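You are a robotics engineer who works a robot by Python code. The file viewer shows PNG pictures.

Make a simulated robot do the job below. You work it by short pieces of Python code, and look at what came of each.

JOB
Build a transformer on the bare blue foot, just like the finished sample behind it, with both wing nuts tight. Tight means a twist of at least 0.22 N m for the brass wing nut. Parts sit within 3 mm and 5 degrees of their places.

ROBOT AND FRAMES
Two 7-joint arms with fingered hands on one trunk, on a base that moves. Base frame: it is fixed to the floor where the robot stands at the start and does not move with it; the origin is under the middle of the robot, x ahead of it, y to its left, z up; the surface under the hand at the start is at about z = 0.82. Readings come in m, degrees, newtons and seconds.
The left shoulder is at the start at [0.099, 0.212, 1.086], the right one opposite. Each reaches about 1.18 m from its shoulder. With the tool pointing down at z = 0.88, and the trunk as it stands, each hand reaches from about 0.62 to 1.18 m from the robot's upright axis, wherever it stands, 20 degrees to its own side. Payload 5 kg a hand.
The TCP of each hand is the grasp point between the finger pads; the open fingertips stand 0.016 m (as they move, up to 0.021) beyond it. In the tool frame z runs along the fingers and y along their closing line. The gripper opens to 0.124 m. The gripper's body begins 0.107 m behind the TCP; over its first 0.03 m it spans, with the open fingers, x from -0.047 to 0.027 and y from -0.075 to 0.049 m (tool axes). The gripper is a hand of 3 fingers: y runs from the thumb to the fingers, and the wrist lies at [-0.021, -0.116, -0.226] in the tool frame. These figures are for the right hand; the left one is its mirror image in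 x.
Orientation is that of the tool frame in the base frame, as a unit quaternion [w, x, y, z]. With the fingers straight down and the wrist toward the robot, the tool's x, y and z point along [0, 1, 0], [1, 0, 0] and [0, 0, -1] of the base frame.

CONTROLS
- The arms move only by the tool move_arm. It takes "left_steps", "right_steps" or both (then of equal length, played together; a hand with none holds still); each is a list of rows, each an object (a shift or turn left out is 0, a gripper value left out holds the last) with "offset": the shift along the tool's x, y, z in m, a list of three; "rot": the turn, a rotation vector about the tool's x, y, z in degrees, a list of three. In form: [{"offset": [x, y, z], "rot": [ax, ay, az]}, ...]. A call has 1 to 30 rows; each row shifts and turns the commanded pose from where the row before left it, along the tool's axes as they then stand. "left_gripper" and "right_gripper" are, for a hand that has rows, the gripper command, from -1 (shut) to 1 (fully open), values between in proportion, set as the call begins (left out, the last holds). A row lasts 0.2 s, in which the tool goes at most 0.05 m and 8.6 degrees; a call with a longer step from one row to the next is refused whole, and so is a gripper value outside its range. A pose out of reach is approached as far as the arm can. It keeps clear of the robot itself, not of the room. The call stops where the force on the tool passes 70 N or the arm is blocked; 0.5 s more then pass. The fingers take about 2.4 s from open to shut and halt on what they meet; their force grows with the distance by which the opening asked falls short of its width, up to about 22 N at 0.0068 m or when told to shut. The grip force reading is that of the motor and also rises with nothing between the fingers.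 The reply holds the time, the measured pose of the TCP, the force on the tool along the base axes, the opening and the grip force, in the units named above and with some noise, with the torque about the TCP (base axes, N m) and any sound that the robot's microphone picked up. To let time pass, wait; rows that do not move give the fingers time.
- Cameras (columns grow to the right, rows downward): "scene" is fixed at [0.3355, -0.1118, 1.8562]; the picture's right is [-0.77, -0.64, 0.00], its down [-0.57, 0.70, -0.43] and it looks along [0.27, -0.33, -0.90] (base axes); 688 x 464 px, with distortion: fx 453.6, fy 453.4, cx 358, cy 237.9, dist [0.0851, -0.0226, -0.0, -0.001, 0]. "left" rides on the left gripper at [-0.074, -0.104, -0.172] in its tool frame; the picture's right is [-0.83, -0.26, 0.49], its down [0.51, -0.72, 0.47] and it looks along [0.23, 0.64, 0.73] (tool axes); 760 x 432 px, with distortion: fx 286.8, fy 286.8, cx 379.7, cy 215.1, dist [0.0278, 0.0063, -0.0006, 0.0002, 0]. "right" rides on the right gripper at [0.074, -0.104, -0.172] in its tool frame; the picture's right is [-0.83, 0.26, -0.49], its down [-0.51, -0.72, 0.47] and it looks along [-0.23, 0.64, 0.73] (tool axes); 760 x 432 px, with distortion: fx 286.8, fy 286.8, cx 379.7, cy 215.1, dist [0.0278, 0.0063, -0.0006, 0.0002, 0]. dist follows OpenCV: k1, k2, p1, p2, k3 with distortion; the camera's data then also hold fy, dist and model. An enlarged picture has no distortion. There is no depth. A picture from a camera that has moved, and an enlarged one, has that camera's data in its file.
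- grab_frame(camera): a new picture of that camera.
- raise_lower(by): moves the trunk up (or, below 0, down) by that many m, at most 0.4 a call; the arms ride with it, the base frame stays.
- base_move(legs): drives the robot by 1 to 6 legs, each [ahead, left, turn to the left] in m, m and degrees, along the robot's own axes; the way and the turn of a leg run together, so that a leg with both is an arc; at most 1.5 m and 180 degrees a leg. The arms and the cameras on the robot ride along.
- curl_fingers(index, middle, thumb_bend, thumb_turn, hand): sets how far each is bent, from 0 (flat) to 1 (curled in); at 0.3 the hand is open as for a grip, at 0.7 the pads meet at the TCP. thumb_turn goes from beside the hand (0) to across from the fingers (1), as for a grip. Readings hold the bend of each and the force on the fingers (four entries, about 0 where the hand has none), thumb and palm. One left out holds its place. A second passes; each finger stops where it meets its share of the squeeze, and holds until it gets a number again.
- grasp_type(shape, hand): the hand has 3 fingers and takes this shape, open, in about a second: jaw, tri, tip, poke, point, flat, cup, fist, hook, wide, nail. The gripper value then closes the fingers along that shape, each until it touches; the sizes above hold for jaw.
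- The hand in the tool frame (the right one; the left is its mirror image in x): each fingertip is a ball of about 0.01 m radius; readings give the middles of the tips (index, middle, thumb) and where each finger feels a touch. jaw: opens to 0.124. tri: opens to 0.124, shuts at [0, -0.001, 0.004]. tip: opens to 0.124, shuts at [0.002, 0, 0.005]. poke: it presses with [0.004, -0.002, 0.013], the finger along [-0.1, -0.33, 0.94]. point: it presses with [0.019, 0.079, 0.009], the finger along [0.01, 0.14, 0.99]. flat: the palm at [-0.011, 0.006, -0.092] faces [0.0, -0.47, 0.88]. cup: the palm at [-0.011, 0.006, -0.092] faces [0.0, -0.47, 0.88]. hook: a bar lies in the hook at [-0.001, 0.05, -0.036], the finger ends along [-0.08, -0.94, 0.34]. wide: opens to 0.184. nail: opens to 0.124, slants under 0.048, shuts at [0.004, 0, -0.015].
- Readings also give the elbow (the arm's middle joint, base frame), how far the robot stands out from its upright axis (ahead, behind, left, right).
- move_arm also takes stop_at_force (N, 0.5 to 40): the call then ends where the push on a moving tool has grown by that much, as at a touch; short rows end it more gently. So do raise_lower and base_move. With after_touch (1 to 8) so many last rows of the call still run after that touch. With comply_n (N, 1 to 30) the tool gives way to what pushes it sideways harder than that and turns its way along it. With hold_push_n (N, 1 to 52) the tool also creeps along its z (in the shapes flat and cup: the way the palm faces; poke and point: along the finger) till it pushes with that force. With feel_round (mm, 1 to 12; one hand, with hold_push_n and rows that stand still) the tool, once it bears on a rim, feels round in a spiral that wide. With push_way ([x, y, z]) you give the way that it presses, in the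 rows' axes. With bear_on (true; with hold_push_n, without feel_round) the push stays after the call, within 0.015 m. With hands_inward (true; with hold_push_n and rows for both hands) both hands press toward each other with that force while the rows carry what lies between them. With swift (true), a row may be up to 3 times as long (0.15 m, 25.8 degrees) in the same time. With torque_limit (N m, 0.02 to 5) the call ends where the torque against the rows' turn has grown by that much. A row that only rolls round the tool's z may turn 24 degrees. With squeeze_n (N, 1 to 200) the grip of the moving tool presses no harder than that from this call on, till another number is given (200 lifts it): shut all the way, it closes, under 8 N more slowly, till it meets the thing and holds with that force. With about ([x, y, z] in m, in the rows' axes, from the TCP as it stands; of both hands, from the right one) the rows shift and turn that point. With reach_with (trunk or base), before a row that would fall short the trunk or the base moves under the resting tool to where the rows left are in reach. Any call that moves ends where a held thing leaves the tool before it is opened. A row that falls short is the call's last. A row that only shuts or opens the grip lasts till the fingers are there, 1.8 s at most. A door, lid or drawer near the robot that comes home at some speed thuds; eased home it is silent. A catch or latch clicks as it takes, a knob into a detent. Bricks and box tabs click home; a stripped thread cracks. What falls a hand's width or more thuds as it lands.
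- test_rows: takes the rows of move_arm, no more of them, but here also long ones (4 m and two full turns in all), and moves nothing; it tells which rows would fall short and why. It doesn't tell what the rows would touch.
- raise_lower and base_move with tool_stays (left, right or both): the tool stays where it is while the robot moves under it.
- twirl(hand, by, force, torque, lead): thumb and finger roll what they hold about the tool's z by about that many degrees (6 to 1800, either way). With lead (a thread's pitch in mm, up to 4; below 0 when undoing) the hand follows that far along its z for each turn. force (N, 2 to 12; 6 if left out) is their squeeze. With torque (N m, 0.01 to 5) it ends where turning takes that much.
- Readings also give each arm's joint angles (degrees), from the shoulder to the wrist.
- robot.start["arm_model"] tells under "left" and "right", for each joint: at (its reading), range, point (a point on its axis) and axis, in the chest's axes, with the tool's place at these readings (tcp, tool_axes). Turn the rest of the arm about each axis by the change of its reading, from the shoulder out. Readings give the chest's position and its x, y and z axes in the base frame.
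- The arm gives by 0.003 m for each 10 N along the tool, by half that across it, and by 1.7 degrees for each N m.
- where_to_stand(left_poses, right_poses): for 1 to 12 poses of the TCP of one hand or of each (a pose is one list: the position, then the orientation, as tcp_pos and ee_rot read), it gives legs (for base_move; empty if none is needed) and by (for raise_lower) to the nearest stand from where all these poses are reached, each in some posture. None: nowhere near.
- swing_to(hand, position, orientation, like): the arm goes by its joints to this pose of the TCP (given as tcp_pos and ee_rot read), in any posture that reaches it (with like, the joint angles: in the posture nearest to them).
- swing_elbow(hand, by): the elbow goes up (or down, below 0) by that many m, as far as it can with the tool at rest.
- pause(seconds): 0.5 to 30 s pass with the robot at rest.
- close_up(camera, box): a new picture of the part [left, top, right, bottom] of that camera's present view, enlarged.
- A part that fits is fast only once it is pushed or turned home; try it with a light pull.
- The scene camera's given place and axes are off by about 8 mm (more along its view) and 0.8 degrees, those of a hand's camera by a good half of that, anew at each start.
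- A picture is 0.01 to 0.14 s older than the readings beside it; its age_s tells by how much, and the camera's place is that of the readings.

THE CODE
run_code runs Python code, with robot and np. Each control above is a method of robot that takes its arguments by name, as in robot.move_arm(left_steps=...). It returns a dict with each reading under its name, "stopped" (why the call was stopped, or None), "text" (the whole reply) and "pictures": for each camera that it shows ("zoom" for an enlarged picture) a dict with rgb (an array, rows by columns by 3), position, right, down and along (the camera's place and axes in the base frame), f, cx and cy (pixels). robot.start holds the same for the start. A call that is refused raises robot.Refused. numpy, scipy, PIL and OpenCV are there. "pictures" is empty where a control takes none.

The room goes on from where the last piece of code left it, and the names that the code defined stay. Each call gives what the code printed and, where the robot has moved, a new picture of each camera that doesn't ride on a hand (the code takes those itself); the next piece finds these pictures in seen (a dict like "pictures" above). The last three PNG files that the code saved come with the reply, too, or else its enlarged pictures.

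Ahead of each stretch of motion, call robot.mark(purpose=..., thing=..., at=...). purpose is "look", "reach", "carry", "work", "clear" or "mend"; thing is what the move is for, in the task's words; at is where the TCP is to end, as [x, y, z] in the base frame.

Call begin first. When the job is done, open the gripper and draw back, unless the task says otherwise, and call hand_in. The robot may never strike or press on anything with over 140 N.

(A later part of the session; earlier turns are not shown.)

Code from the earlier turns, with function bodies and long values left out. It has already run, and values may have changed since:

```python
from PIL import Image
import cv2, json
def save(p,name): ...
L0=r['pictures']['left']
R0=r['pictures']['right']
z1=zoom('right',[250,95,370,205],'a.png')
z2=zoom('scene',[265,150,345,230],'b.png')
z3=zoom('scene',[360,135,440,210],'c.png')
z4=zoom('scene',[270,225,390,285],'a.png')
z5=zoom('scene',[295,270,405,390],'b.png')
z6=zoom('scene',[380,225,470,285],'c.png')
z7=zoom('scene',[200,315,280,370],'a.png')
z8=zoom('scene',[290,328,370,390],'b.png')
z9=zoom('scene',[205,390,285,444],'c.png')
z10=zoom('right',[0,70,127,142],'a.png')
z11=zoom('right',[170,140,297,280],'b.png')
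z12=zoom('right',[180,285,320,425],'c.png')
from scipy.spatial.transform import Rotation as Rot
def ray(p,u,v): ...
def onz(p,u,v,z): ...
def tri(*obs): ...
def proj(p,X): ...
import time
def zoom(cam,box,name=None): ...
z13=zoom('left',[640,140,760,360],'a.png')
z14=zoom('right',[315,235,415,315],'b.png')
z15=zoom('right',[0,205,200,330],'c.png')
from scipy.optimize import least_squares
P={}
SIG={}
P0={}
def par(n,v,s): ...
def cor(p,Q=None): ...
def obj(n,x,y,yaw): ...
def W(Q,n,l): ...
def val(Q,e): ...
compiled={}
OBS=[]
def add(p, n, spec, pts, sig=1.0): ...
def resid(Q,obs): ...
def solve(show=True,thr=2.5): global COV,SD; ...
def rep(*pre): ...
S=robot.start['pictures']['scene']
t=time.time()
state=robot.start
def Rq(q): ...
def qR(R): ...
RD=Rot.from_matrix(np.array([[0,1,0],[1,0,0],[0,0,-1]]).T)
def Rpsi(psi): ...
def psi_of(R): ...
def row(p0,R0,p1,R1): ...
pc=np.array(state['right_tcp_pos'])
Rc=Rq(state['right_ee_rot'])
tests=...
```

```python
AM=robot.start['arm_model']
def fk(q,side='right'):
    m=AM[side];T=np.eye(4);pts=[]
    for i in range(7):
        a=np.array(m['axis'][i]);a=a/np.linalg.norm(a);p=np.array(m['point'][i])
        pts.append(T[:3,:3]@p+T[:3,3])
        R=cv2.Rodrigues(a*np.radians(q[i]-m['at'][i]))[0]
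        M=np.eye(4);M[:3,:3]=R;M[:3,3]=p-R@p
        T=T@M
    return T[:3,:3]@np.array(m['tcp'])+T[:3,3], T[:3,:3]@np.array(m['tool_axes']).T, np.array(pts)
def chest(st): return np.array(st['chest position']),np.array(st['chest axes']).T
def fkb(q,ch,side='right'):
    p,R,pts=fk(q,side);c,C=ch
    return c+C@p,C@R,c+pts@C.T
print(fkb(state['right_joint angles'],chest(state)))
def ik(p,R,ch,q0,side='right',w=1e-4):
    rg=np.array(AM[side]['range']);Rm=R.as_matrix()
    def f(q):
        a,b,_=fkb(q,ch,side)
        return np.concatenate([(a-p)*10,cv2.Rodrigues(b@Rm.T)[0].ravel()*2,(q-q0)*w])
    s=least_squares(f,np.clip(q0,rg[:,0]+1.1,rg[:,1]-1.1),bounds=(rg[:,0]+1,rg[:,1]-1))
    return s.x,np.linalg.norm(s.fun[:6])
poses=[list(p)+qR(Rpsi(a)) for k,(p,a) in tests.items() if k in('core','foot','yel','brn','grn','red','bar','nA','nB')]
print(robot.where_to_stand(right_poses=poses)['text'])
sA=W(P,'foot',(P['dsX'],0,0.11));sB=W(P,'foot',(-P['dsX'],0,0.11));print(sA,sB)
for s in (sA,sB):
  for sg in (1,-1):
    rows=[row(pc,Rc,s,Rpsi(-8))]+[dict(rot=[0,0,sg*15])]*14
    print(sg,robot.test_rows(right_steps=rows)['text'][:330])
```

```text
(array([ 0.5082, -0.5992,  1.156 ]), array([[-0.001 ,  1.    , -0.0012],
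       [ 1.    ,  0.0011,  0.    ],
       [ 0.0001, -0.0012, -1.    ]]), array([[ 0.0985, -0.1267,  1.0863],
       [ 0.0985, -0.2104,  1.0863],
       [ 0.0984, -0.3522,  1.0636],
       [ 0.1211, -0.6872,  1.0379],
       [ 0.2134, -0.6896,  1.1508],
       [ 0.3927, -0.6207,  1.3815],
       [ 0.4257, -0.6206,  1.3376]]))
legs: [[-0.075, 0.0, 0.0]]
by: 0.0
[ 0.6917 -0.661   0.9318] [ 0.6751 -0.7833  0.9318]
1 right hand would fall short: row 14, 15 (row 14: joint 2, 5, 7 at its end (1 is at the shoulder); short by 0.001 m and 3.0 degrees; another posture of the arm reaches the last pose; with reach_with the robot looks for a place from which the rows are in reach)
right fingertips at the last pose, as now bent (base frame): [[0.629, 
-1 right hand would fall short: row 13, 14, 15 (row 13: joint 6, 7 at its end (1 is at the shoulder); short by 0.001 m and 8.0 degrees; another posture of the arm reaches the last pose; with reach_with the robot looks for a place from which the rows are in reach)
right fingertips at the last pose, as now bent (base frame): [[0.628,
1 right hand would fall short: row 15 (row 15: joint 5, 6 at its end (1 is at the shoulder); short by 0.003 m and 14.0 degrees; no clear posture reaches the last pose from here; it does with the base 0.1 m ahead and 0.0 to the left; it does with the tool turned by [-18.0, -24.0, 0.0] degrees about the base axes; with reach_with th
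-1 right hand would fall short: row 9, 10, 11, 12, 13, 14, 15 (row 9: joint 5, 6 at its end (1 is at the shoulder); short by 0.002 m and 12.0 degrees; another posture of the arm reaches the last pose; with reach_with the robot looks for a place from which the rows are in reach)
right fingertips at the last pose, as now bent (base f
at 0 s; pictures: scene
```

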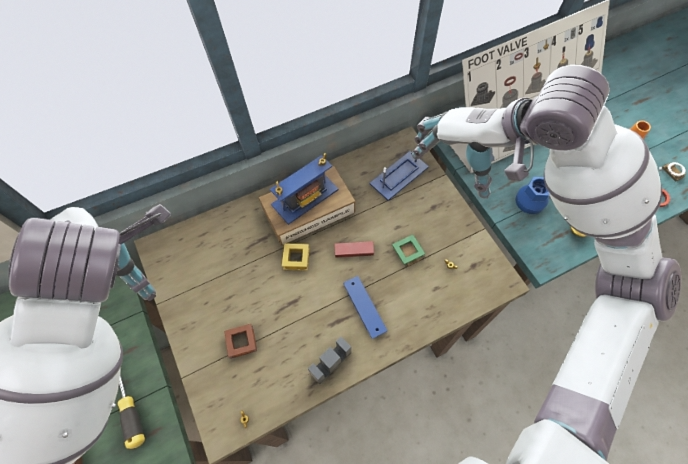

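```python
from scipy.interpolate import CubicSpline
def upd(r):
    global state
    if 'right_tcp_pos' in r: state=r
    return r
def cur(): return np.array(state['right_tcp_pos']),Rq(state['right_ee_rot'])
def brief(r=None):
    r=state if r is None else r
    p=np.array(r['right_tcp_pos']);R=Rq(r['right_ee_rot'])
    print('t',r['t'],'stop',r['stopped'],'p',p,'psi %.2f'%psi_of(R),'z',R.apply([0,0,1]),'F',r['right_contact_force'],'M',r['right_moment'],'w',r['right_width'],'gf',r['right_gripper_force'],'ff',r['right_finger forces'])
    for l in r['text'].split('\n'):
        if not l.startswith(('left_','right_','t:','trunk travel','robot x','stands out','chest ')): print('   |',l)
def gval(w): return float(np.clip(2*w/0.124-1,-1,1))
def plan(wps,vmax=0.045,amax=8.0,rad=0.04,acc=0.35,start=None,vend=0.12):
    # wps: list of (pos, psi); rounded corners, eased ends; returns rows
    p0,R0=cur() if start is None else start
    a0=psi_of(R0)
    pts=[np.r_[p0,a0]]+[np.r_[np.array(p,float),a] for p,a in wps]
    dense=[pts[0]]
    for i in range(1,len(pts)-1):
        A,B,C=pts[i-1],pts[i],pts[i+1]
        la=max(np.linalg.norm((B-A)[:3]),1e-6);lc=max(np.linalg.norm((C-B)[:3]),1e-6)
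        s=B+(A-B)*min(rad/la,0.5);e=B+(C-B)*min(rad/lc,0.5)
        for t in np.linspace(0,1,15): dense.append((1-t)**2*s+2*t*(1-t)*B+t*t*e)
    dense.append(pts[-1]);dense=np.array(dense)
    d=np.diff(dense,axis=0);c=np.maximum(np.linalg.norm(d[:,:3],axis=1)/vmax,np.abs(d[:,3])/amax)+1e-9
    s=np.r_[0,np.cumsum(c)];L=s[-1]
    n=1
    while True:
        k=np.arange(n);v=np.minimum(1,np.minimum((k+1)*acc,vend+(n-1-k)*acc))
        if v.sum()>=L: break
        n+=1
    ss=np.cumsum(v)*L/v.sum()
    Q=np.stack([np.interp(ss,s,dense[:,j]) for j in range(4)],1)
    tilt=R0*Rpsi(a0).inv()
    rows=[];p,R=p0,R0
    for i,q in enumerate(Q):
        R1=Rot.from_rotvec(tilt.as_rotvec()*(1-ss[i]/L))*Rpsi(q[3])
        rows.append(row(p,R,q[:3],R1));p,R=q[:3],R1
    return rows
def go(wps,w=None,kw={},**k):
    rows=plan(wps,**k)
    t=robot.test_rows(right_steps=rows[:30])['text']
    if 'every row is in reach' not in t: print('NOT MOVED',t); return None
    args=dict(kw)
    if w is not None: args['right_gripper']=gval(w)
    for i in range(0,len(rows),30):
        r=upd(robot.move_arm(right_steps=rows[i:i+30],**args))
        if r['stopped']: break
    print(len(rows),'rows');brief(r);return r
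robot.mark(purpose='reach',thing='grey core',at=[0.5,-0.226,0.875])
r=upd(robot.raise_lower(by=0.2,tool_stays='right'));print(r['text'])
rows=plan([((0.5,-0.226,1.0),-6.1),((0.5,-0.226,0.935),-6.1)])
print(len(rows),robot.test_rows(right_steps=rows)['text'])
```

```text
t: 3.8
left_tcp_pos: [0.8079, -0.0955, 1.3785]
left_ee_rot: [0.001, 0.707, 0.708, 0.002]
left_contact_force: [0.2, -0.6, 1.0]
left_moment: [0.03, 0.02, 0.02]
left_width: 0.1237
left_gripper_force: 0.1
left_shape: jaw
left_bend: [0.3, 0.3, 0.3, 0.97]
left_finger forces: [0.0, 0.0, 0.0, 0.1, 0.0, 0.0]
left_fingertips: [[-0.0091, 0.072, 0.0037], [0.0161, 0.0711, 0.005], [-0.0001, -0.0717, 0.0021]]
left_joint angles: [110.4, 1.0, -40.3, 77.2, 33.8, -115.1, 43.7]
left_elbow: [0.5373, 0.1978, 1.2909]
right_tcp_pos: [0.5078, -0.6012, 1.1536]
right_ee_rot: [-0.001, 0.707, 0.707, -0.001]
right_contact_force: [-0.8, -0.1, -0.1]
right_moment: [0.06, -0.01, 0.04]
right_width: 0.1236
right_gripper_force: 0.0
right_shape: jaw
right_bend: [0.3, 0.3, 0.3, 0.97]
right_finger forces: [0.1, 0.1, 0.0, 0.0, 0.0, 0.1]
right_fingertips: [[0.0091, 0.0705, 0.0049], [-0.0166, 0.0725, 0.0052], [0.0003, -0.0719, 0.0031]]
right_joint angles: [20.9, 60.6, 42.0, 117.8, 69.6, -99.4, 6.8]
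right_elbow: [0.0774, -0.6415, 1.0674]
trunk travel left (down, up): [-0.475, 0.088]
robot x, y, heading: [-0.0016, 0.0013, -0.0]
stands out: [0.903, 0.26, 0.293, 0.726]
chest position: [0.0413, 0.0002, 1.2915]
chest axes: [[0.9203, 0.0, -0.3911], [0.0, 1.0, -0.0001], [0.3911, 0.0001, 0.9203]]
13 right hand would fall short: row 8, 9, 10 (row 8: joint 4 at its end (1 is at the shoulder); short by 0.023 m and 0.0 degrees; the last pose is in reach with the trunk moved by 0.05 m; with reach_with the robot looks for a place from which the rows are in reach)
right fingertips at the last pose, as now bent (base frame): [[0.573, -0.224, 0.934], [0.572, -0.249, 0.933], [0.43, -0.218, 0.935]]
at 4 s; pictures: scene
```

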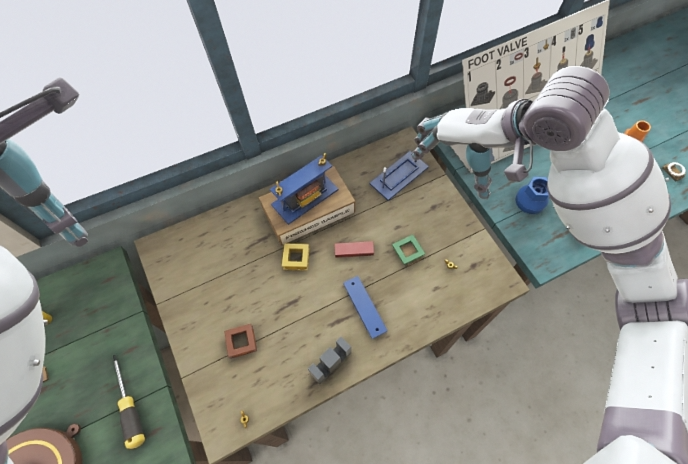

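```python
pc,Rc=cur()
for z in (0.96,0.935,0.92,0.90,0.875):
    rows=plan([((0.53,-0.36,0.97),-6.1),((0.5,-0.226,z),-6.1)])
    print(z,len(rows),robot.test_rows(right_steps=rows)['text'][:200])
ch=chest(state);q0=np.array(state['right_joint angles'])
for z in (1.0,0.96,0.935,0.90,0.875):
    print(z,ik(np.array([0.5,-0.226,z]),Rpsi(-6.1),ch,q0))
print(fkb(q0,ch))
```

```text
0.96 13 right hand would fall short: row 11, 12 (row 11: joint 4 at its end (1 is at the shoulder); short by 0.024 m and 0.0 degrees; the last pose is in reach with the trunk moved by 0.05 m; with reach_with 
0.935 13 right hand would fall short: row 11, 12 (row 11: joint 4 at its end (1 is at the shoulder); short by 0.011 m and 0.0 degrees; the last pose is in reach with the trunk moved by 0.05 m; with reach_with 
0.92 13 right hand would fall short: row 13 (row 13: joint 4 at its end (1 is at the shoulder); short by 0.006 m and 0.0 degrees; the last pose is in reach with the trunk moved by 0.05 m; with reach_with the 
0.9 13 every row is in reach
right fingertips at the last pose, as now bent (base frame): [[0.573, -0.224, 0.899], [0.572, -0.249, 0.898], [0.43, -0.218, 0.9]]
0.875 13 every row is in reach
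right fingertips at the last pose, as now bent (base frame): [[0.573, -0.224, 0.874], [0.572, -0.249, 0.873], [0.43, -0.218, 0.875]]
1.0 (array([  42.9519,   40.2305,  -15.6689,  143.    ,   33.9334, -113.8884,   47.3961]), np.float64(0.22562360694084893))
0.96 (array([  35.0724,   37.4475,  -13.9634,  143.    ,   26.2191, -109.1397,   42.9695]), np.float64(0.1694460687010931))
0.935 (array([  29.8695,   34.563 ,  -12.3441,  143.    ,   20.8881, -105.9609,   39.3064]), np.float64(0.11500694381822182))
0.9 (array([  22.6351,   29.5601,   -9.828 ,  143.    ,   13.554 , -100.7788,   33.6302]), np.float64(0.010836940119744246))
0.875 (array([ 19.4647,  28.1089,  -9.5287, 141.5996,  11.0603, -96.9837,  32.0454]), np.float64(4.4151808715772115e-05))
(array([ 0.5085, -0.6006,  1.155 ]), array([[ 0.0002,  1.    , -0.0006],
       [ 1.    , -0.0001,  0.001 ],
       [ 0.0011, -0.0006, -1.    ]]), array([[ 0.0597, -0.1278,  1.2837],
       [ 0.0597, -0.2115,  1.2837],
       [ 0.0571, -0.3366,  1.2133],
       [ 0.0784, -0.6401,  1.0689],
       [ 0.1874, -0.657 ,  1.1644],
       [ 0.3929, -0.6222,  1.3804],
       [ 0.4259, -0.6221,  1.3366]]))
at 4 s; pictures: scene
```

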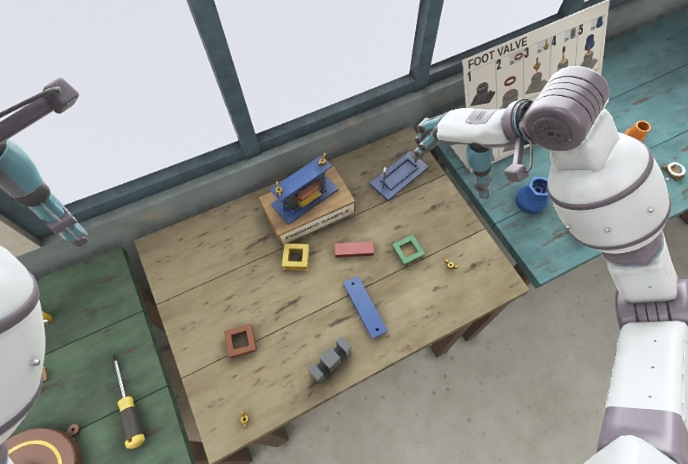

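```python
robot.mark(purpose='reach',thing='grey core',at=[0.5,-0.226,0.875])
r=go([((0.525,-0.33,1.0),-6.1),((0.512,-0.255,0.925),-6.1)],w=0.085)
nview=0
def look(name='r.png',n=4):
    global nview,VIEW
    ps=[]
    for i in range(n):
        r=upd(robot.grab_frame(camera='right')); ps.append(r['pictures']['right']['position'])
    p=r['pictures']['right'];p['cam']='right'
    if name: save(p,name)
    print('cam pos',np.mean(ps,0),'sd',np.std(ps,0)*1000, 'tcp' , state['right_tcp_pos'])
    return p
R1=look()
print(state['right_fingertips'])
```

```text
12 rows
t 6.7 stop None p [ 0.5135 -0.2535  0.9273] psi -5.84 z [ 0.0027 -0.003  -1.    ] F [-0.3, 0.5, 0.0] M [-0.01, 0.01, -0.01] w 0.0844 gf 0.1 ff [0.0, 0.1, 0.0, 0.0, 0.1, 0.0]
   | right joints allow a turn about the tool's z of: [20.0, -250.0]
cam pos [ 0.4155 -0.1681  1.0975] sd [0. 0. 0.] tcp [0.5135, -0.2535, 0.9273]
[[0.0081, 0.052, 0.0053], [-0.0156, 0.0521, 0.0054], [0.0007, -0.0526, 0.0039]]
at 7 s; pictures: scene, r.png
```

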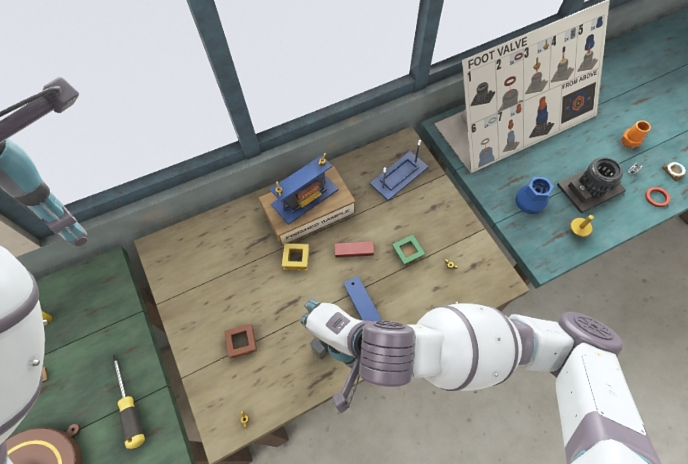

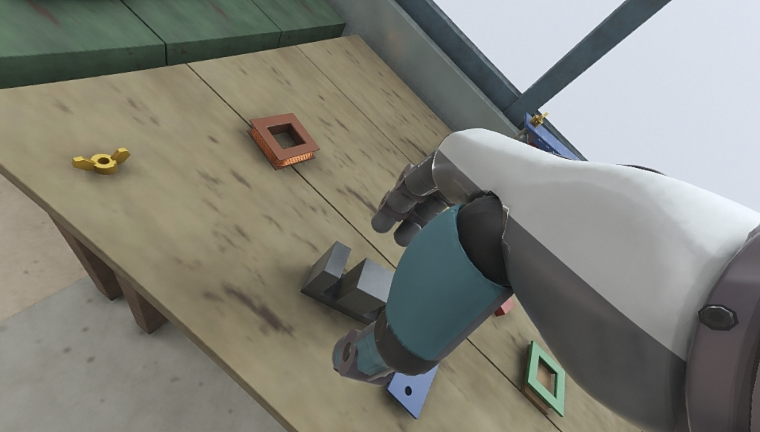

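```python
y1=zoom('right',[285,225,412,335],'a.png')
y2=zoom('right',[55,130,150,190],'b.png')
y3=zoom('scene',[362,135,440,205],'c.png')
r=upd(robot.grab_frame(camera='right'));brief(r)
```

```text
Traceback (most recent call last):
  File "code15", line 5, in <module>
    r=upd(robot.grab_frame(camera='right'));brief(r)
                                            ~~~~~^^^
  File "code12", line 10, in brief
    p=np.array(r['right_tcp_pos']);R=Rq(r['right_ee_rot'])
               ~^^^^^^^^^^^^^^^^^
KeyError: 'right_tcp_pos'
at 7 s; pictures: a.png, b.png, c.png
```

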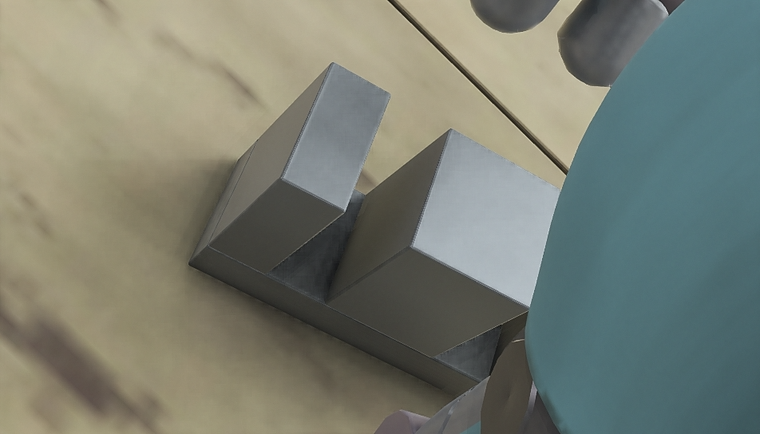

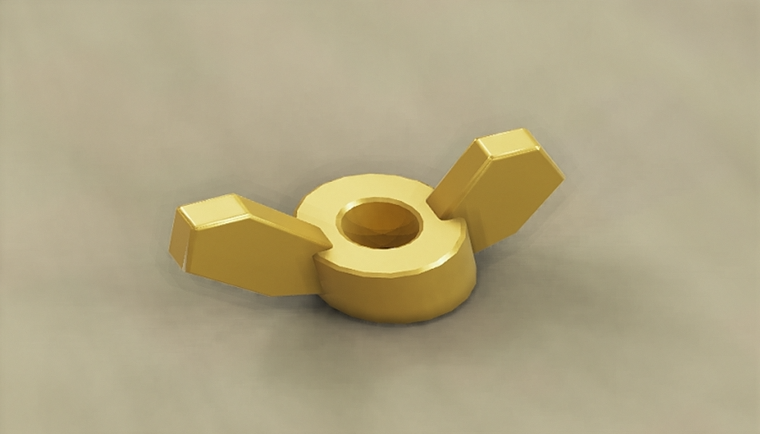

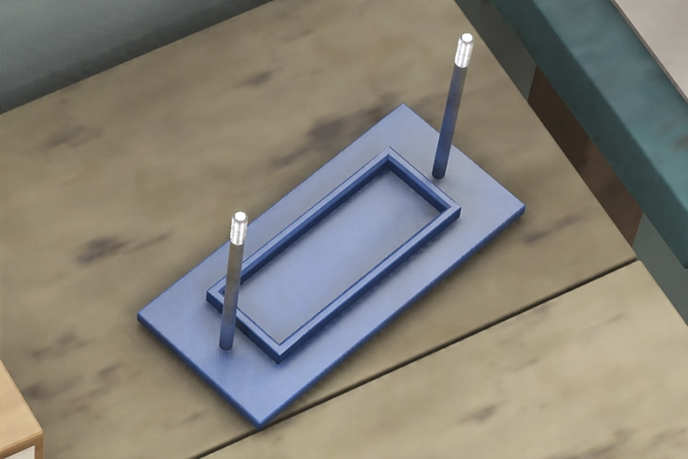

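```python
y4=zoom('right',[225,103,345,178],'a.png')
y5=zoom('right',[490,330,600,425],'b.png')
y6=zoom('right',[325,315,455,425],'c.png')
```

```text
at 7 s; pictures: a.png, b.png, c.png
```

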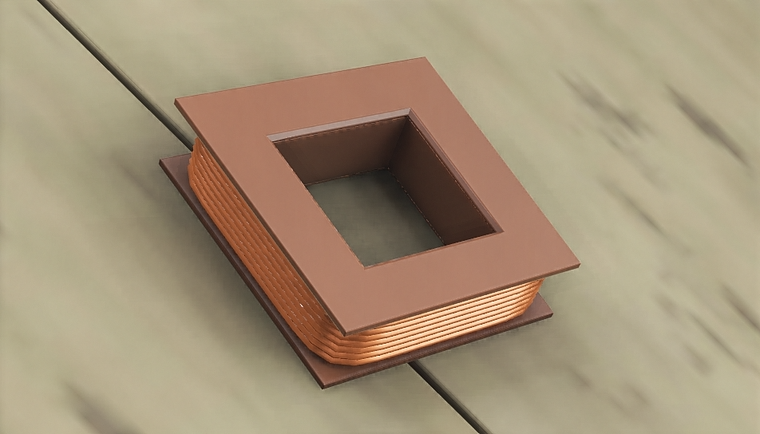

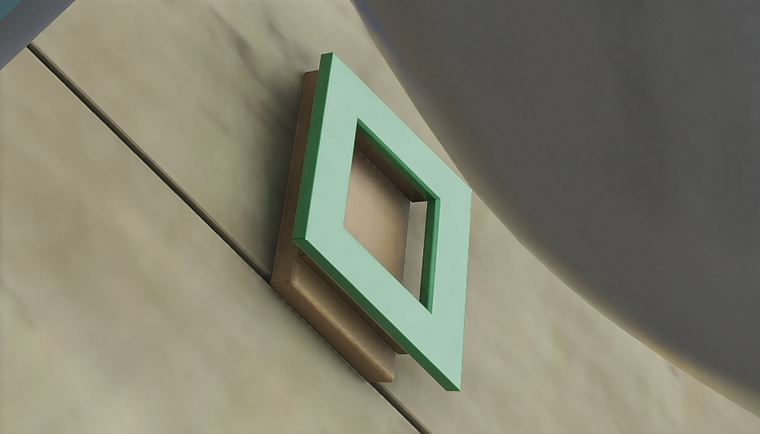

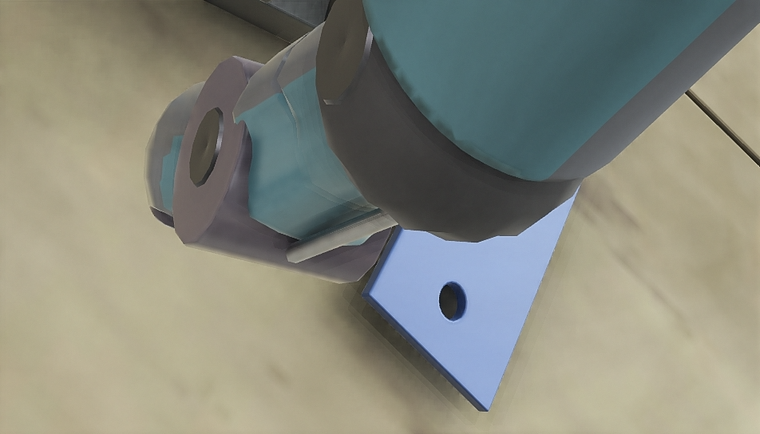

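```python
for p in (R1,y1,y2,y4,y5,y6): print(p['position'],p['right'],p['along'],p['age_s'])
for p in (R0,z1,z10,z14): print(p['position'],p['right'],p['along'],p['age_s'])
def view(name,pics,st=0.0004,sr=0.04):
    for i in range(3): par(f'{name}_t{i}',0,st);par(f'{name}_r{i}',0,np.radians(sr))
    for p in pics: p['view']=name
view('v0',[R0,z1,z10,z11,z12,z14,z15]);view('v1',[R1,y1,y2,y4,y5,y6])
OBS[:]=[o for o in OBS if not (o['p'] is z11 and tuple(o['uv']) in ((387,48),(274,126),(397,392)))]
add(y1,'core',('dcL','dcD','dcH'),[(332,62),(282,179)])
add(y1,'core',('dcO','dcD','dcH'),[(391,93),(344,212)])
add(y1,'core',('dcC','dcD','dcH'),[(450,128),(412,246)])
add(y1,'core',('dcL','dcD',0),[(188,264),(238,163)])
add(y1,'core',('dcC','dcD','dcB'),[(327,303),(436,358),(364,195)])
add(y1,'core',('dcO','dcD','dcB'),[(271,273)])
add(y2,'nutB',(0,0,'dnH'),[(380,222)],2)
add(y4,'brn',('dbrX','dbrY','dbrH'),[(174,98),(424,56),(581,264),(345,333)])
add(y4,'brn',('dbrX','dbrY','dfl'),[(159,161),(323,386),(553,313)])
add(y4,'brn',('dbrhX','dbrhY','dbrH'),[(266,135),(410,107),(504,232),(365,268)])
add(y5,'grn',('dgX','dgY','dgH'),[(333,52),(472,189),(461,390),(305,238)],1.5)
add(y5,'grn',('dghX','dghY','dgH'),[(358,118),(440,198),(431,313),(344,229)],1.5)
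par('dgT',0.004,0.003)
add(y5,'grn',('dgX','dgY','dgH-dgT'),[(322,54),(292,239),(447,391)],1.5)
add(y6,'bar',('dbL','dbW','dbH'),[(368,293),(488,410)],1.5)
par('dbT',0.004,0.003)
add(y6,'bar',('dbL','dbW','dbH-dbT'),[(362,293),(479,411)],1.5)
add(y6,'bar',('dsX',0,'dbH'),[(453,301)],1.5)
add(y3,'foot',('dfL','dfW','dfT'),[(137,314),(402,103),(525,206),(259,423)])
add(y3,'foot',('dpL','dpW','dpH'),[(206,291),(389,147),(461,208),(279,357)])
add(y3,'foot',('dsX',0,'dfT'),[(226,345),(438,174)],2)
add(y3,'foot',('dsX',0,'dsH'),[(240,216),(467,37)])
solve()
rep('scene','right','v0','v1','tz','core','foot','bar','brn','yel','red','grn','smp','nut','d')
```

```text
[ 0.4155 -0.1681  1.0975] [ 0.1749 -0.8514  0.4944] [ 0.6179 -0.296  -0.7285] 0.127
[ 0.4155 -0.1681  1.0975] [ 0.1749 -0.8514  0.4944] [ 0.6179 -0.296  -0.7285] 0.127
[ 0.4155 -0.1681  1.0975] [ 0.1749 -0.8514  0.4944] [ 0.6179 -0.296  -0.7285] 0.127
[ 0.4155 -0.1681  1.0975] [ 0.1749 -0.8514  0.4944] [ 0.6179 -0.296  -0.7285] 0.127
[ 0.4155 -0.1681  1.0975] [ 0.1749 -0.8514  0.4944] [ 0.6179 -0.296  -0.7285] 0.127
[ 0.4155 -0.1681  1.0975] [ 0.1749 -0.8514  0.4944] [ 0.6179 -0.296  -0.7285] 0.127
[ 0.4035 -0.5259  1.3285] [ 0.2617 -0.8304  0.4919] [ 0.6406 -0.2317 -0.7321] 0.111
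[ 0.4035 -0.5259  1.3285] [ 0.2617 -0.8304  0.4919] [ 0.6406 -0.2317 -0.7321] 0.111
[ 0.4035 -0.5259  1.3285] [ 0.2617 -0.8304  0.4919] [ 0.6406 -0.2317 -0.7321] 0.111
[ 0.4035 -0.5259  1.3285] [ 0.2617 -0.8304  0.4919] [ 0.6406 -0.2317 -0.7321] 0.111
rms 25.035546857235303
 off scene core ('dcL', 'dcD', 'dcH') [179. 300.] [ -1.3916 -10.2891]
 off scene core ('dcL', 'dcD', 'dcH') [426.  63.] [-2.0075 -1.6455]
 off scene core ('dcL', 'dcD', 'dcH') [502. 141.] [0.3892 4.6106]
 off scene core ('dcL', 'dcD', 'dcH') [254. 383.] [ 1.727  -4.1433]
 off scene core ('dcO', 'dcD', 'dcH') [219. 261.] [  0.6209 -10.2276]
 off scene core ('dcO', 'dcD', 'dcH') [387. 100.] [-3.0511 -1.5318]
 off scene core ('dcO', 'dcD', 'dcH') [463. 179.] [-0.6896  4.5095]
 off scene core ('dcO', 'dcD', 'dcH') [295. 343.] [ 2.7973 -3.9254]
 off scene core ('dcC', 'dcD', 'dcH') [263. 219.] [-5.0058 -3.7931]
 off scene core ('dcC', 'dcD', 'dcH') [344. 141.] [ 2.6937 -8.0026]
 off scene core ('dcC', 'dcD', 'dcH') [421. 220.] [ 4.019  -1.2274]
 off scene core ('dcC', 'dcD', 'dcH') [339. 301.] [-2.7803  1.742 ]
 off scene core ('dcL', 'dcD', 0) [269. 416.] [ 2.2418 -4.5794]
 off scene core ('dcL', 'dcD', 0) [503. 188.] [-0.1178  3.1051]
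 off scene core ('dcO', 'dcD', 'dcB') [465. 213.] [-0.9241 -2.8458]
 off scene core ('dcO', 'dcD', 'dcB') [304. 368.] [ 1.7095 -7.559 ]
 off scene core ('dcC', 'dcD', 'dcB') [425. 251.] [ 3.158  -6.7604]
 off scene core ('dcC', 'dcD', 'dcB') [346. 329.] [-3.3239 -3.6396]
 off scene core ('dcC', 'dcD', 'dcB') [274. 252.] [ -6.748  -11.1929]
 off right core ('dcL', 'dcD', 'dcH') [106.  60.] [-1.0563 -7.2108]
 off right core ('dcO', 'dcD', 'dcH') [59. 33.] [-0.8356 -8.6075]
 off right core ('dcL', 'dcD', 0) [167. 138.] [ 4.3801 -1.8403]
 off right core ('dcL', 'dcD', 0) [ 69. 202.] [-2.9806  1.1387]
 off scene bar ('dbL', 'dbW', 'dbH') [429. 262.] [-1.2343  2.5866]
 off scene foot ('dfL', 'dfW', 'dfT') [157. 294.] [ 0.4175 -3.2997]
 off right foot ('dfL', 'dfW', 'dfT') [292.  71.] [-2.2414  2.3912]
 off right foot ('dpL', 'dpW', 'dpH') [336. 131.] [-3.6267  0.3197]
 off left smp ('dfL', 'dfW', 'dfT') [694. 208.] [0.4164 2.4819]
 off scene smp ('dbL', 'dbW', 'dsbH') [203. 293.] [-2.7395  0.5032]
 off right core ('dcL', 'dcD', 'dcH') [332.  62.] [-202.7336   33.2793]
 off right core ('dcL', 'dcD', 'dcH') [282. 179.] [-152.7336  -83.7207]
 off right core ('dcO', 'dcD', 'dcH') [391.  93.] [ 65.1255 185.6609]
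 off right core ('dcO', 'dcD', 'dcH') [344. 212.] [112.1255  66.6609]
 off right core ('dcC', 'dcD', 'dcH') [450. 128.] [-50.494 118.895]
 off right core ('dcC', 'dcD', 'dcH') [412. 246.] [-12.494   0.895]
 off right core ('dcL', 'dcD', 0) [188. 264.] [-134.2616  -57.3606]
 off right core ('dcL', 'dcD', 0) [238. 163.] [-184.2616   43.6394]
 off right core ('dcC', 'dcD', 'dcB') [327. 303.] [-2.7581 -4.5057]
 off right core ('dcC', 'dcD', 'dcB') [436. 358.] [-111.7581  -59.5057]
 off right core ('dcC', 'dcD', 'dcB') [364. 195.] [-39.7581 103.4943]
 off right core ('dcO', 'dcD', 'dcB') [271. 273.] [104.7099  53.2633]
 off right brn ('dbrX', 'dbrY', 'dbrH') [345. 333.] [ 2.0441 -1.829 ]
 off scene foot ('dfL', 'dfW', 'dfT') [137. 314.] [ 0.6568 -2.6085]
scene_t0=-2.6(3.1) scene_r0=-0.51(0.10) scene_t1=-18.4(3.1) scene_r1=0.63(0.10) scene_t2=-1.1(2.9) scene_r2=-0.18(0.11)
right_t0=-0.8(2.9) right_r0=0.53(0.12) right_t1=2.5(2.8) right_r1=0.73(0.07) right_t2=-1.5(2.7) right_r2=-0.06(0.10)
v0_t0=0.0(0.4) v0_r0=0.00(0.04) v0_t1=-0.2(0.4) v0_r1=0.08(0.04) v0_t2=-0.3(0.4) v0_r2=0.02(0.03)
v1_t0=-0.1(0.4) v1_r0=-0.02(0.04) v1_t1=0.2(0.4) v1_r1=-0.08(0.04) v1_t2=0.3(0.4) v1_r2=-0.02(0.03)
tz=818.5(2.9)
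core_x=498.9(2.8) core_y=-229.5(2.8) core_a=82.86(0.20)
foot_x=682.3(2.9) foot_y=-723.8(2.8) foot_a=82.06(0.15)
bar_x=520.9(2.8) bar_y=-375.6(2.8) bar_a=-23.83(0.15)
brn_x=686.6(2.7) brn_y=-136.2(2.7) brn_a=55.40(0.15)
yel_x=730.1(2.7) yel_y=-365.1(2.7) yel_a=37.67(0.22)
red_x=633.8(2.8) red_y=-473.7(2.8) red_a=43.15(0.22)
grn_x=527.8(2.9) grn_y=-556.9(2.8) grn_a=66.97(0.18)
smp_x=803.0(2.7) smp_y=-486.2(2.7) smp_a=79.17(0.16) smp_z=63.2(0.9)
nutA_x=424.7(3.0) nutA_y=-592.3(2.9) nutA_a=0.00(57.30) nutB_x=562.5(2.8) nutB_y=-28.5(2.8) nutB_a=-30.00(57.30)
dcL=46.8(0.2) dcD=16.5(0.1) dcH=67.4(0.6) dcO=31.2(0.2) dcC=16.8(0.2) dcB=27.1(0.8) dfL=77.3(0.2) dfW=35.6(0.1) dfT=3.0(1.0) dpL=52.7(0.2) dpW=21.0(0.2) dpH=10.1(1.0) dsX=62.0(0.2) dsH=96.4(0.9) dbL=74.8(0.2) dbW=19.8(0.1) dbH=10.7(0.5) dbrX=30.1(0.1) dbrY=30.1(0.1) dbrH=18.6(0.4) dbrhX=17.7(0.1) dbrhY=17.6(0.1) dyX=29.9(0.1) dyY=29.9(0.2) dyH=24.1(0.6) dyhX=17.4(0.2) dyhY=17.3(0.2) drL=47.9(0.2) drW=15.7(0.2) drH=15.3(0.7) dgX=29.9(0.1) dgY=30.0(0.1) dgH=17.4(0.7) dghX=17.2(0.1) dghY=17.3(0.1) dsbH=89.4(1.0) dnH=10.1(0.4) dfl=0.8(0.4) dgT=4.1(0.3) dbT=4.6(0.6)
at 7 s; pictures: none, as the robot has not moved
```

```python
OBS[:]=[o for o in OBS if o['p'] is not y1]
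solve()
rep('scene','right','v0','v1','tz','core')
def boxedges(n,hx,hy,z0,z1,cx=0,cy=0):
    c=[(cx+sx*hx,cy+sy*hy) for sx,sy in((1,1),(1,-1),(-1,-1),(-1,1))];E=[]
    for i in range(4):
        a,b=c[i],c[(i+1)%4]
        E+=[(W(P,n,(*a,z0)),W(P,n,(*b,z0))),(W(P,n,(*a,z1)),W(P,n,(*b,z1))),(W(P,n,(*a,z0)),W(P,n,(*a,z1)))]
    return E
def draw(p,E,name,col=(255,0,255),img=None):
    im=(p['rgb'] if img is None else img).copy();c=cor(p)
    for a,b in E:
        uv=proj(c,np.array([a,b]))
        if np.abs(uv).max()<1e4: cv2.line(im,tuple(int(round(v*16)) for v in uv[0]),tuple(int(round(v*16)) for v in uv[1]),col,1,cv2.LINE_AA,4)
    if name: Image.fromarray(im).save(name)
    return im
def coreE(n='core'):
    o=(P['dcL']-P['dcO'])/2
    return boxedges(n,P['dcL'],P['dcD'],0,P['dcB'])+boxedges(n,P['dcC'],P['dcD'],P['dcB'],P['dcH'])+boxedges(n,o,P['dcD'],P['dcB'],P['dcH'],P['dcO']+o)+boxedges(n,o,P['dcD'],P['dcB'],P['dcH'],-P['dcO']-o)
draw(y1,coreE(),'a.png')
y7=zoom('scene',[290,328,370,390]);draw(y7,coreE(),'b.png');
```

```text
rms 0.6479632323728151
 off left smp ('dfL', 'dfW', 'dfT') [694. 208.] [0.6199 2.56  ]
scene_t0=-1.3(3.1) scene_r0=0.26(0.09) scene_t1=-5.1(3.1) scene_r1=0.56(0.09) scene_t2=-2.3(3.0) scene_r2=-0.10(0.11)
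right_t0=2.1(2.9) right_r0=0.38(0.11) right_t1=0.8(2.8) right_r1=0.54(0.07) right_t2=-0.3(2.7) right_r2=-0.18(0.10)
v0_t0=0.0(0.4) v0_r0=-0.03(0.04) v0_t1=-0.2(0.4) v0_r1=-0.00(0.04) v0_t2=-0.3(0.4) v0_r2=0.03(0.03)
v1_t0=-0.0(0.4) v1_r0=0.03(0.04) v1_t1=0.2(0.4) v1_r1=-0.01(0.04) v1_t2=0.3(0.4) v1_r2=-0.03(0.03)
tz=818.1(2.9)
core_x=499.2(2.8) core_y=-229.5(2.8) core_a=83.82(0.15)
at 7 s; pictures: a.png, b.png
```

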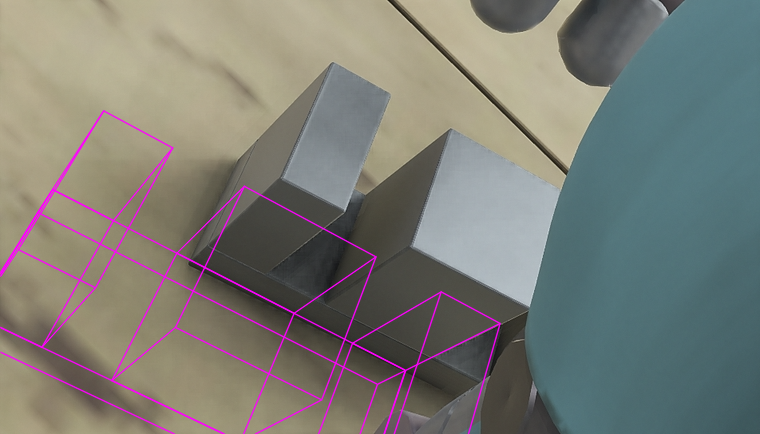

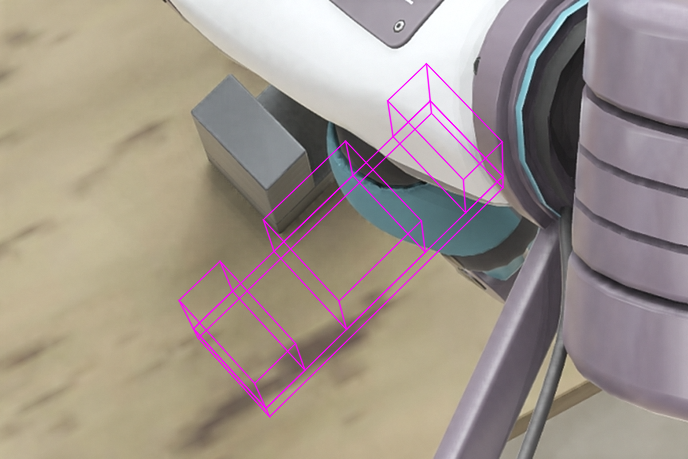

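```python
zt=P['tz']+P['dcH']
c=cor(y1);q=np.array([onz(c,*uv,zt) for uv in [(332,62),(282,179),(391,93),(344,212),(450,128),(412,246)]]);print(q)
c=cor(y7);q2=np.array([onz(c,*uv,zt) for uv in [(192,110),(230,74),(306,153),(268,190)]]);print(q2)
d=(q[0]+q[1])/2-(q[4]+q[5])/2;a=np.degrees(np.arctan2(d[1],d[0]));cen=(q[4]+q[5])/2-d/np.linalg.norm(d)*0.016;print(a,cen)
obj('core2',cen[0],cen[1],a)
add(y1,'core2',('dcL','dcD','dcH'),[(332,62),(282,179)])
add(y1,'core2',('dcO','dcD','dcH'),[(391,93),(344,212)])
add(y1,'core2',('dcC','dcD','dcH'),[(450,128),(412,246)])
add(y1,'core2',('dcL','dcD',0),[(188,264),(238,163)])
add(y1,'core2',('dcC','dcD','dcB'),[(327,303),(436,358),(364,195)])
add(y1,'core2',('dcO','dcD','dcB'),[(271,273)])
add(y7,'core2',('dcL','dcD','dcH'),[(192,110),(268,190)])
add(y7,'core2',('dcO','dcD','dcH'),[(230,74),(306,153)])
solve();rep('scene','right','v0','v1','tz','core','foot','bar','dc')
draw(y1,coreE('core2'),'a.png');draw(y7,coreE('core2'),'b.png');
```

```text
[[ 0.5524 -0.225   0.8815]
 [ 0.5212 -0.2225  0.8815]
 [ 0.5515 -0.2406  0.8815]
 [ 0.5197 -0.2376  0.8815]
 [ 0.5495 -0.2568  0.8815]
 [ 0.5185 -0.2545  0.8815]]
[[ 0.5527 -0.2256  0.8815]
 [ 0.5512 -0.2403  0.8815]
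 [ 0.5194 -0.2372  0.8815]
 [ 0.5208 -0.2224  0.8815]]
84.92401779449649 [ 0.5326 -0.2716  0.8815]
rms 0.7280655631829579
 off left smp ('dfL', 'dfW', 'dfT') [694. 208.] [0.6742 2.5668]
 off scene smp ('dbL', 'dbW', 'dsbH') [203. 293.] [-2.2351 -1.1242]
 off right core2 ('dcC', 'dcD', 'dcB') [364. 195.] [ 3.3822 -1.1811]
 off right core2 ('dcO', 'dcD', 'dcB') [271. 273.] [-3.9605  0.5487]
scene_t0=-1.1(3.1) scene_r0=0.25(0.08) scene_t1=-5.4(3.0) scene_r1=0.53(0.09) scene_t2=-2.2(2.9) scene_r2=-0.12(0.11)
right_t0=2.0(2.9) right_r0=0.42(0.11) right_t1=0.8(2.8) right_r1=0.56(0.07) right_t2=-0.3(2.7) right_r2=-0.18(0.09)
v0_t0=0.0(0.4) v0_r0=-0.03(0.04) v0_t1=-0.2(0.4) v0_r1=0.00(0.04) v0_t2=-0.2(0.4) v0_r2=0.03(0.03)
v1_t0=-0.0(0.4) v1_r0=0.02(0.04) v1_t1=0.1(0.4) v1_r1=-0.01(0.04) v1_t2=0.3(0.4) v1_r2=-0.03(0.03)
tz=818.1(2.8)
core_x=499.4(2.8) core_y=-229.5(2.8) core_a=83.85(0.15) core2_x=532.6(2.8) core2_y=-271.3(2.8) core2_a=84.93(0.23)
foot_x=683.6(2.9) foot_y=-725.1(2.8) foot_a=82.27(0.15)
bar_x=522.4(2.8) bar_y=-376.9(2.8) bar_a=-23.74(0.15)
dcL=47.8(0.1) dcD=15.7(0.1) dcH=63.8(0.4) dcO=32.4(0.1) dcC=15.9(0.1) dcB=17.0(0.5)
at 7 s; pictures: a.png, b.png
```

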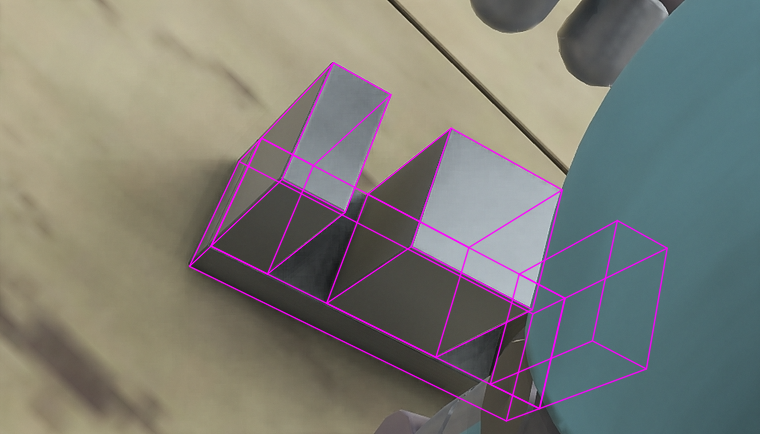

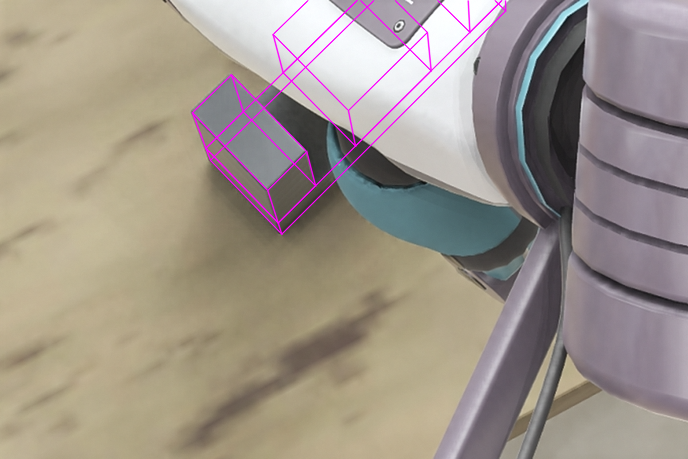

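```python
y8=zoom('right',[355,185,445,255])
def tipsW(st=None):
    st=state if st is None else st
    return np.array(st['right_tcp_pos'])+Rq(st['right_ee_rot']).apply(np.array(st['right_fingertips']))
def ballE(p,X,r=0.01):
    c=cor(p);d=X-c['position'];D=np.linalg.norm(d);d/=D
    u=np.cross(d,[0,0,1]);u/=np.linalg.norm(u);v=np.cross(d,u)
    t=np.linspace(0,2*np.pi,41);pts=X+r*(np.outer(np.cos(t),u)+np.outer(np.sin(t),v))
    return list(zip(pts[:-1],pts[1:]))
T=tipsW()
draw(y8,sum([ballE(y8,x) for x in T],[]),'a.png')
draw(y6,sum([ballE(y6,x) for x in T],[]),'b.png');
pc,Rc=cur()
print(pc+Rc.apply([0.074,-0.104,-0.172]),y8['position'],Rc.inv().apply(y8['position']-pc),y8['f'])
```

```text
[ 0.4171 -0.1688  1.0988] [ 0.4155 -0.1681  1.0975] [ 0.0745 -0.1057 -0.1707] 1779.8
at 7 s; pictures: a.png, b.png
```

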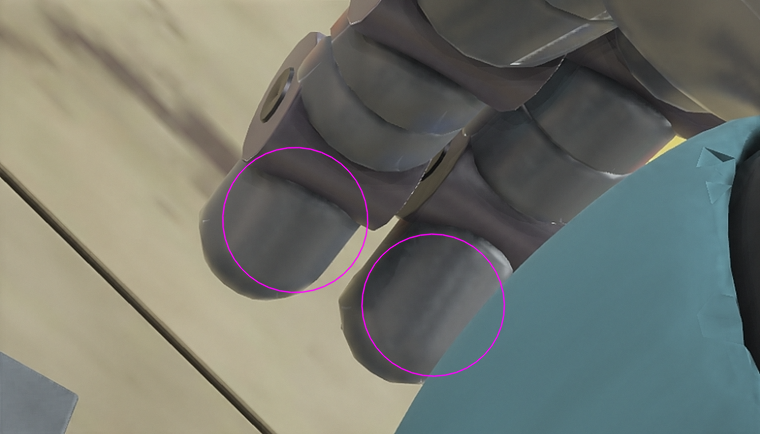

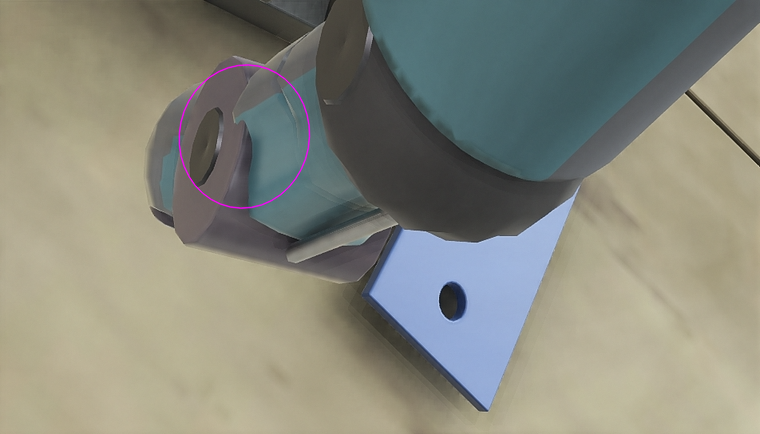

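```python
_r=np.array([-0.8307,0.2614,-0.4915]);_a=np.array([-0.2317,0.6405,0.7322]);_M=np.stack([_r,np.cross(_a,_r),_a],1);U,_,Vt=np.linalg.svd(_M);RM=U@Vt
TM=np.array([0.074,-0.104,-0.172]);PAIRS=[]
def tool_of(p):
    R=np.stack([p['right'],p['down'],p['along']],1);U,_,Vt=np.linalg.svd(R);R=Rot.from_matrix(U@Vt@RM.T)
    return np.array(p['position'])-R.apply(TM),R
def cur():
    return tool_of(robot.grab_frame(camera='right')['pictures']['right'])
def brief(r=None):
    r=state if r is None else r
    p,R=cur();pr=np.array(r['right_tcp_pos']);Rr=Rq(r['right_ee_rot'])
    PAIRS.append(np.r_[R.inv().apply(pr-p),np.degrees((R.inv()*Rr).as_rotvec())])
    print('t',r['t'],'stop',r['stopped'],'p',p,'(read',pr,') psi %.2f'%psi_of(R),'z',R.apply([0,0,1]),'\n  F',r['right_contact_force'],'M',r['right_moment'],'w',r['right_width'],'gf',r['right_gripper_force'],'ff',r['right_finger forces'],'tips',r['right_fingertips'])
    for l in r['text'].split('\n'):
        if not l.startswith(('left_','right_','t:','trunk travel','robot x','stands out','chest ')) or ('touch' in l) or ('mean' in l and l.startswith('right')): print('   |',l)
def look(name='r.png'):
    p=robot.grab_frame(camera='right')['pictures']['right'];p['cam']='right'
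    if name: save(p,name)
    return p
def tipsW():
    p,R=cur();return p+R.apply(np.array(state['right_fingertips']))
def tcp_for(X,psi,tx=0,ty=0):
    # TCP position that puts the point X at tool (tx,ty)
    return np.array(X)-Rpsi(psi).apply([tx,ty,0])
psi=np.degrees(P['core2_a'])-90
g=tcp_for([P['core2_x'],P['core2_y'],0.872],psi,-0.0035);print(g,psi,cur()[0])
robot.mark(purpose='reach',thing='grey core',at=list(g))
r=go([(g+[0,0,0.035],psi),(g,psi)],w=0.06,vmax=0.025,rad=0.02)
R2=look();y9=zoom('right',[290,200,430,340]);draw(y9,coreE('core2')+sum([ballE(y9,x) for x in tipsW()],[]),'a.png');
```

```text
[ 0.5329 -0.2678  0.872 ] -5.067013622183637 [ 0.5125 -0.2525  0.9262]
6 rows
t 8.1 stop None p [ 0.5328 -0.2704  0.8728] (read [ 0.5346 -0.2699  0.8735] ) psi -5.20 z [-0.0032 -0.0032 -1.    ] 
  F [-0.6, 0.0, 0.1] M [-0.01, 0.02, 0.01] w 0.0589 gf 0.1 ff [0.1, 0.0, 0.0, 0.0, 0.0, 0.0] tips [[0.0076, 0.038, 0.005], [-0.0158, 0.0407, 0.0046], [0.0004, -0.0399, 0.0029]]
   | right joints allow a turn about the tool's z of: [40.0, -250.0]
at 8 s; pictures: scene, r.png, a.png
```

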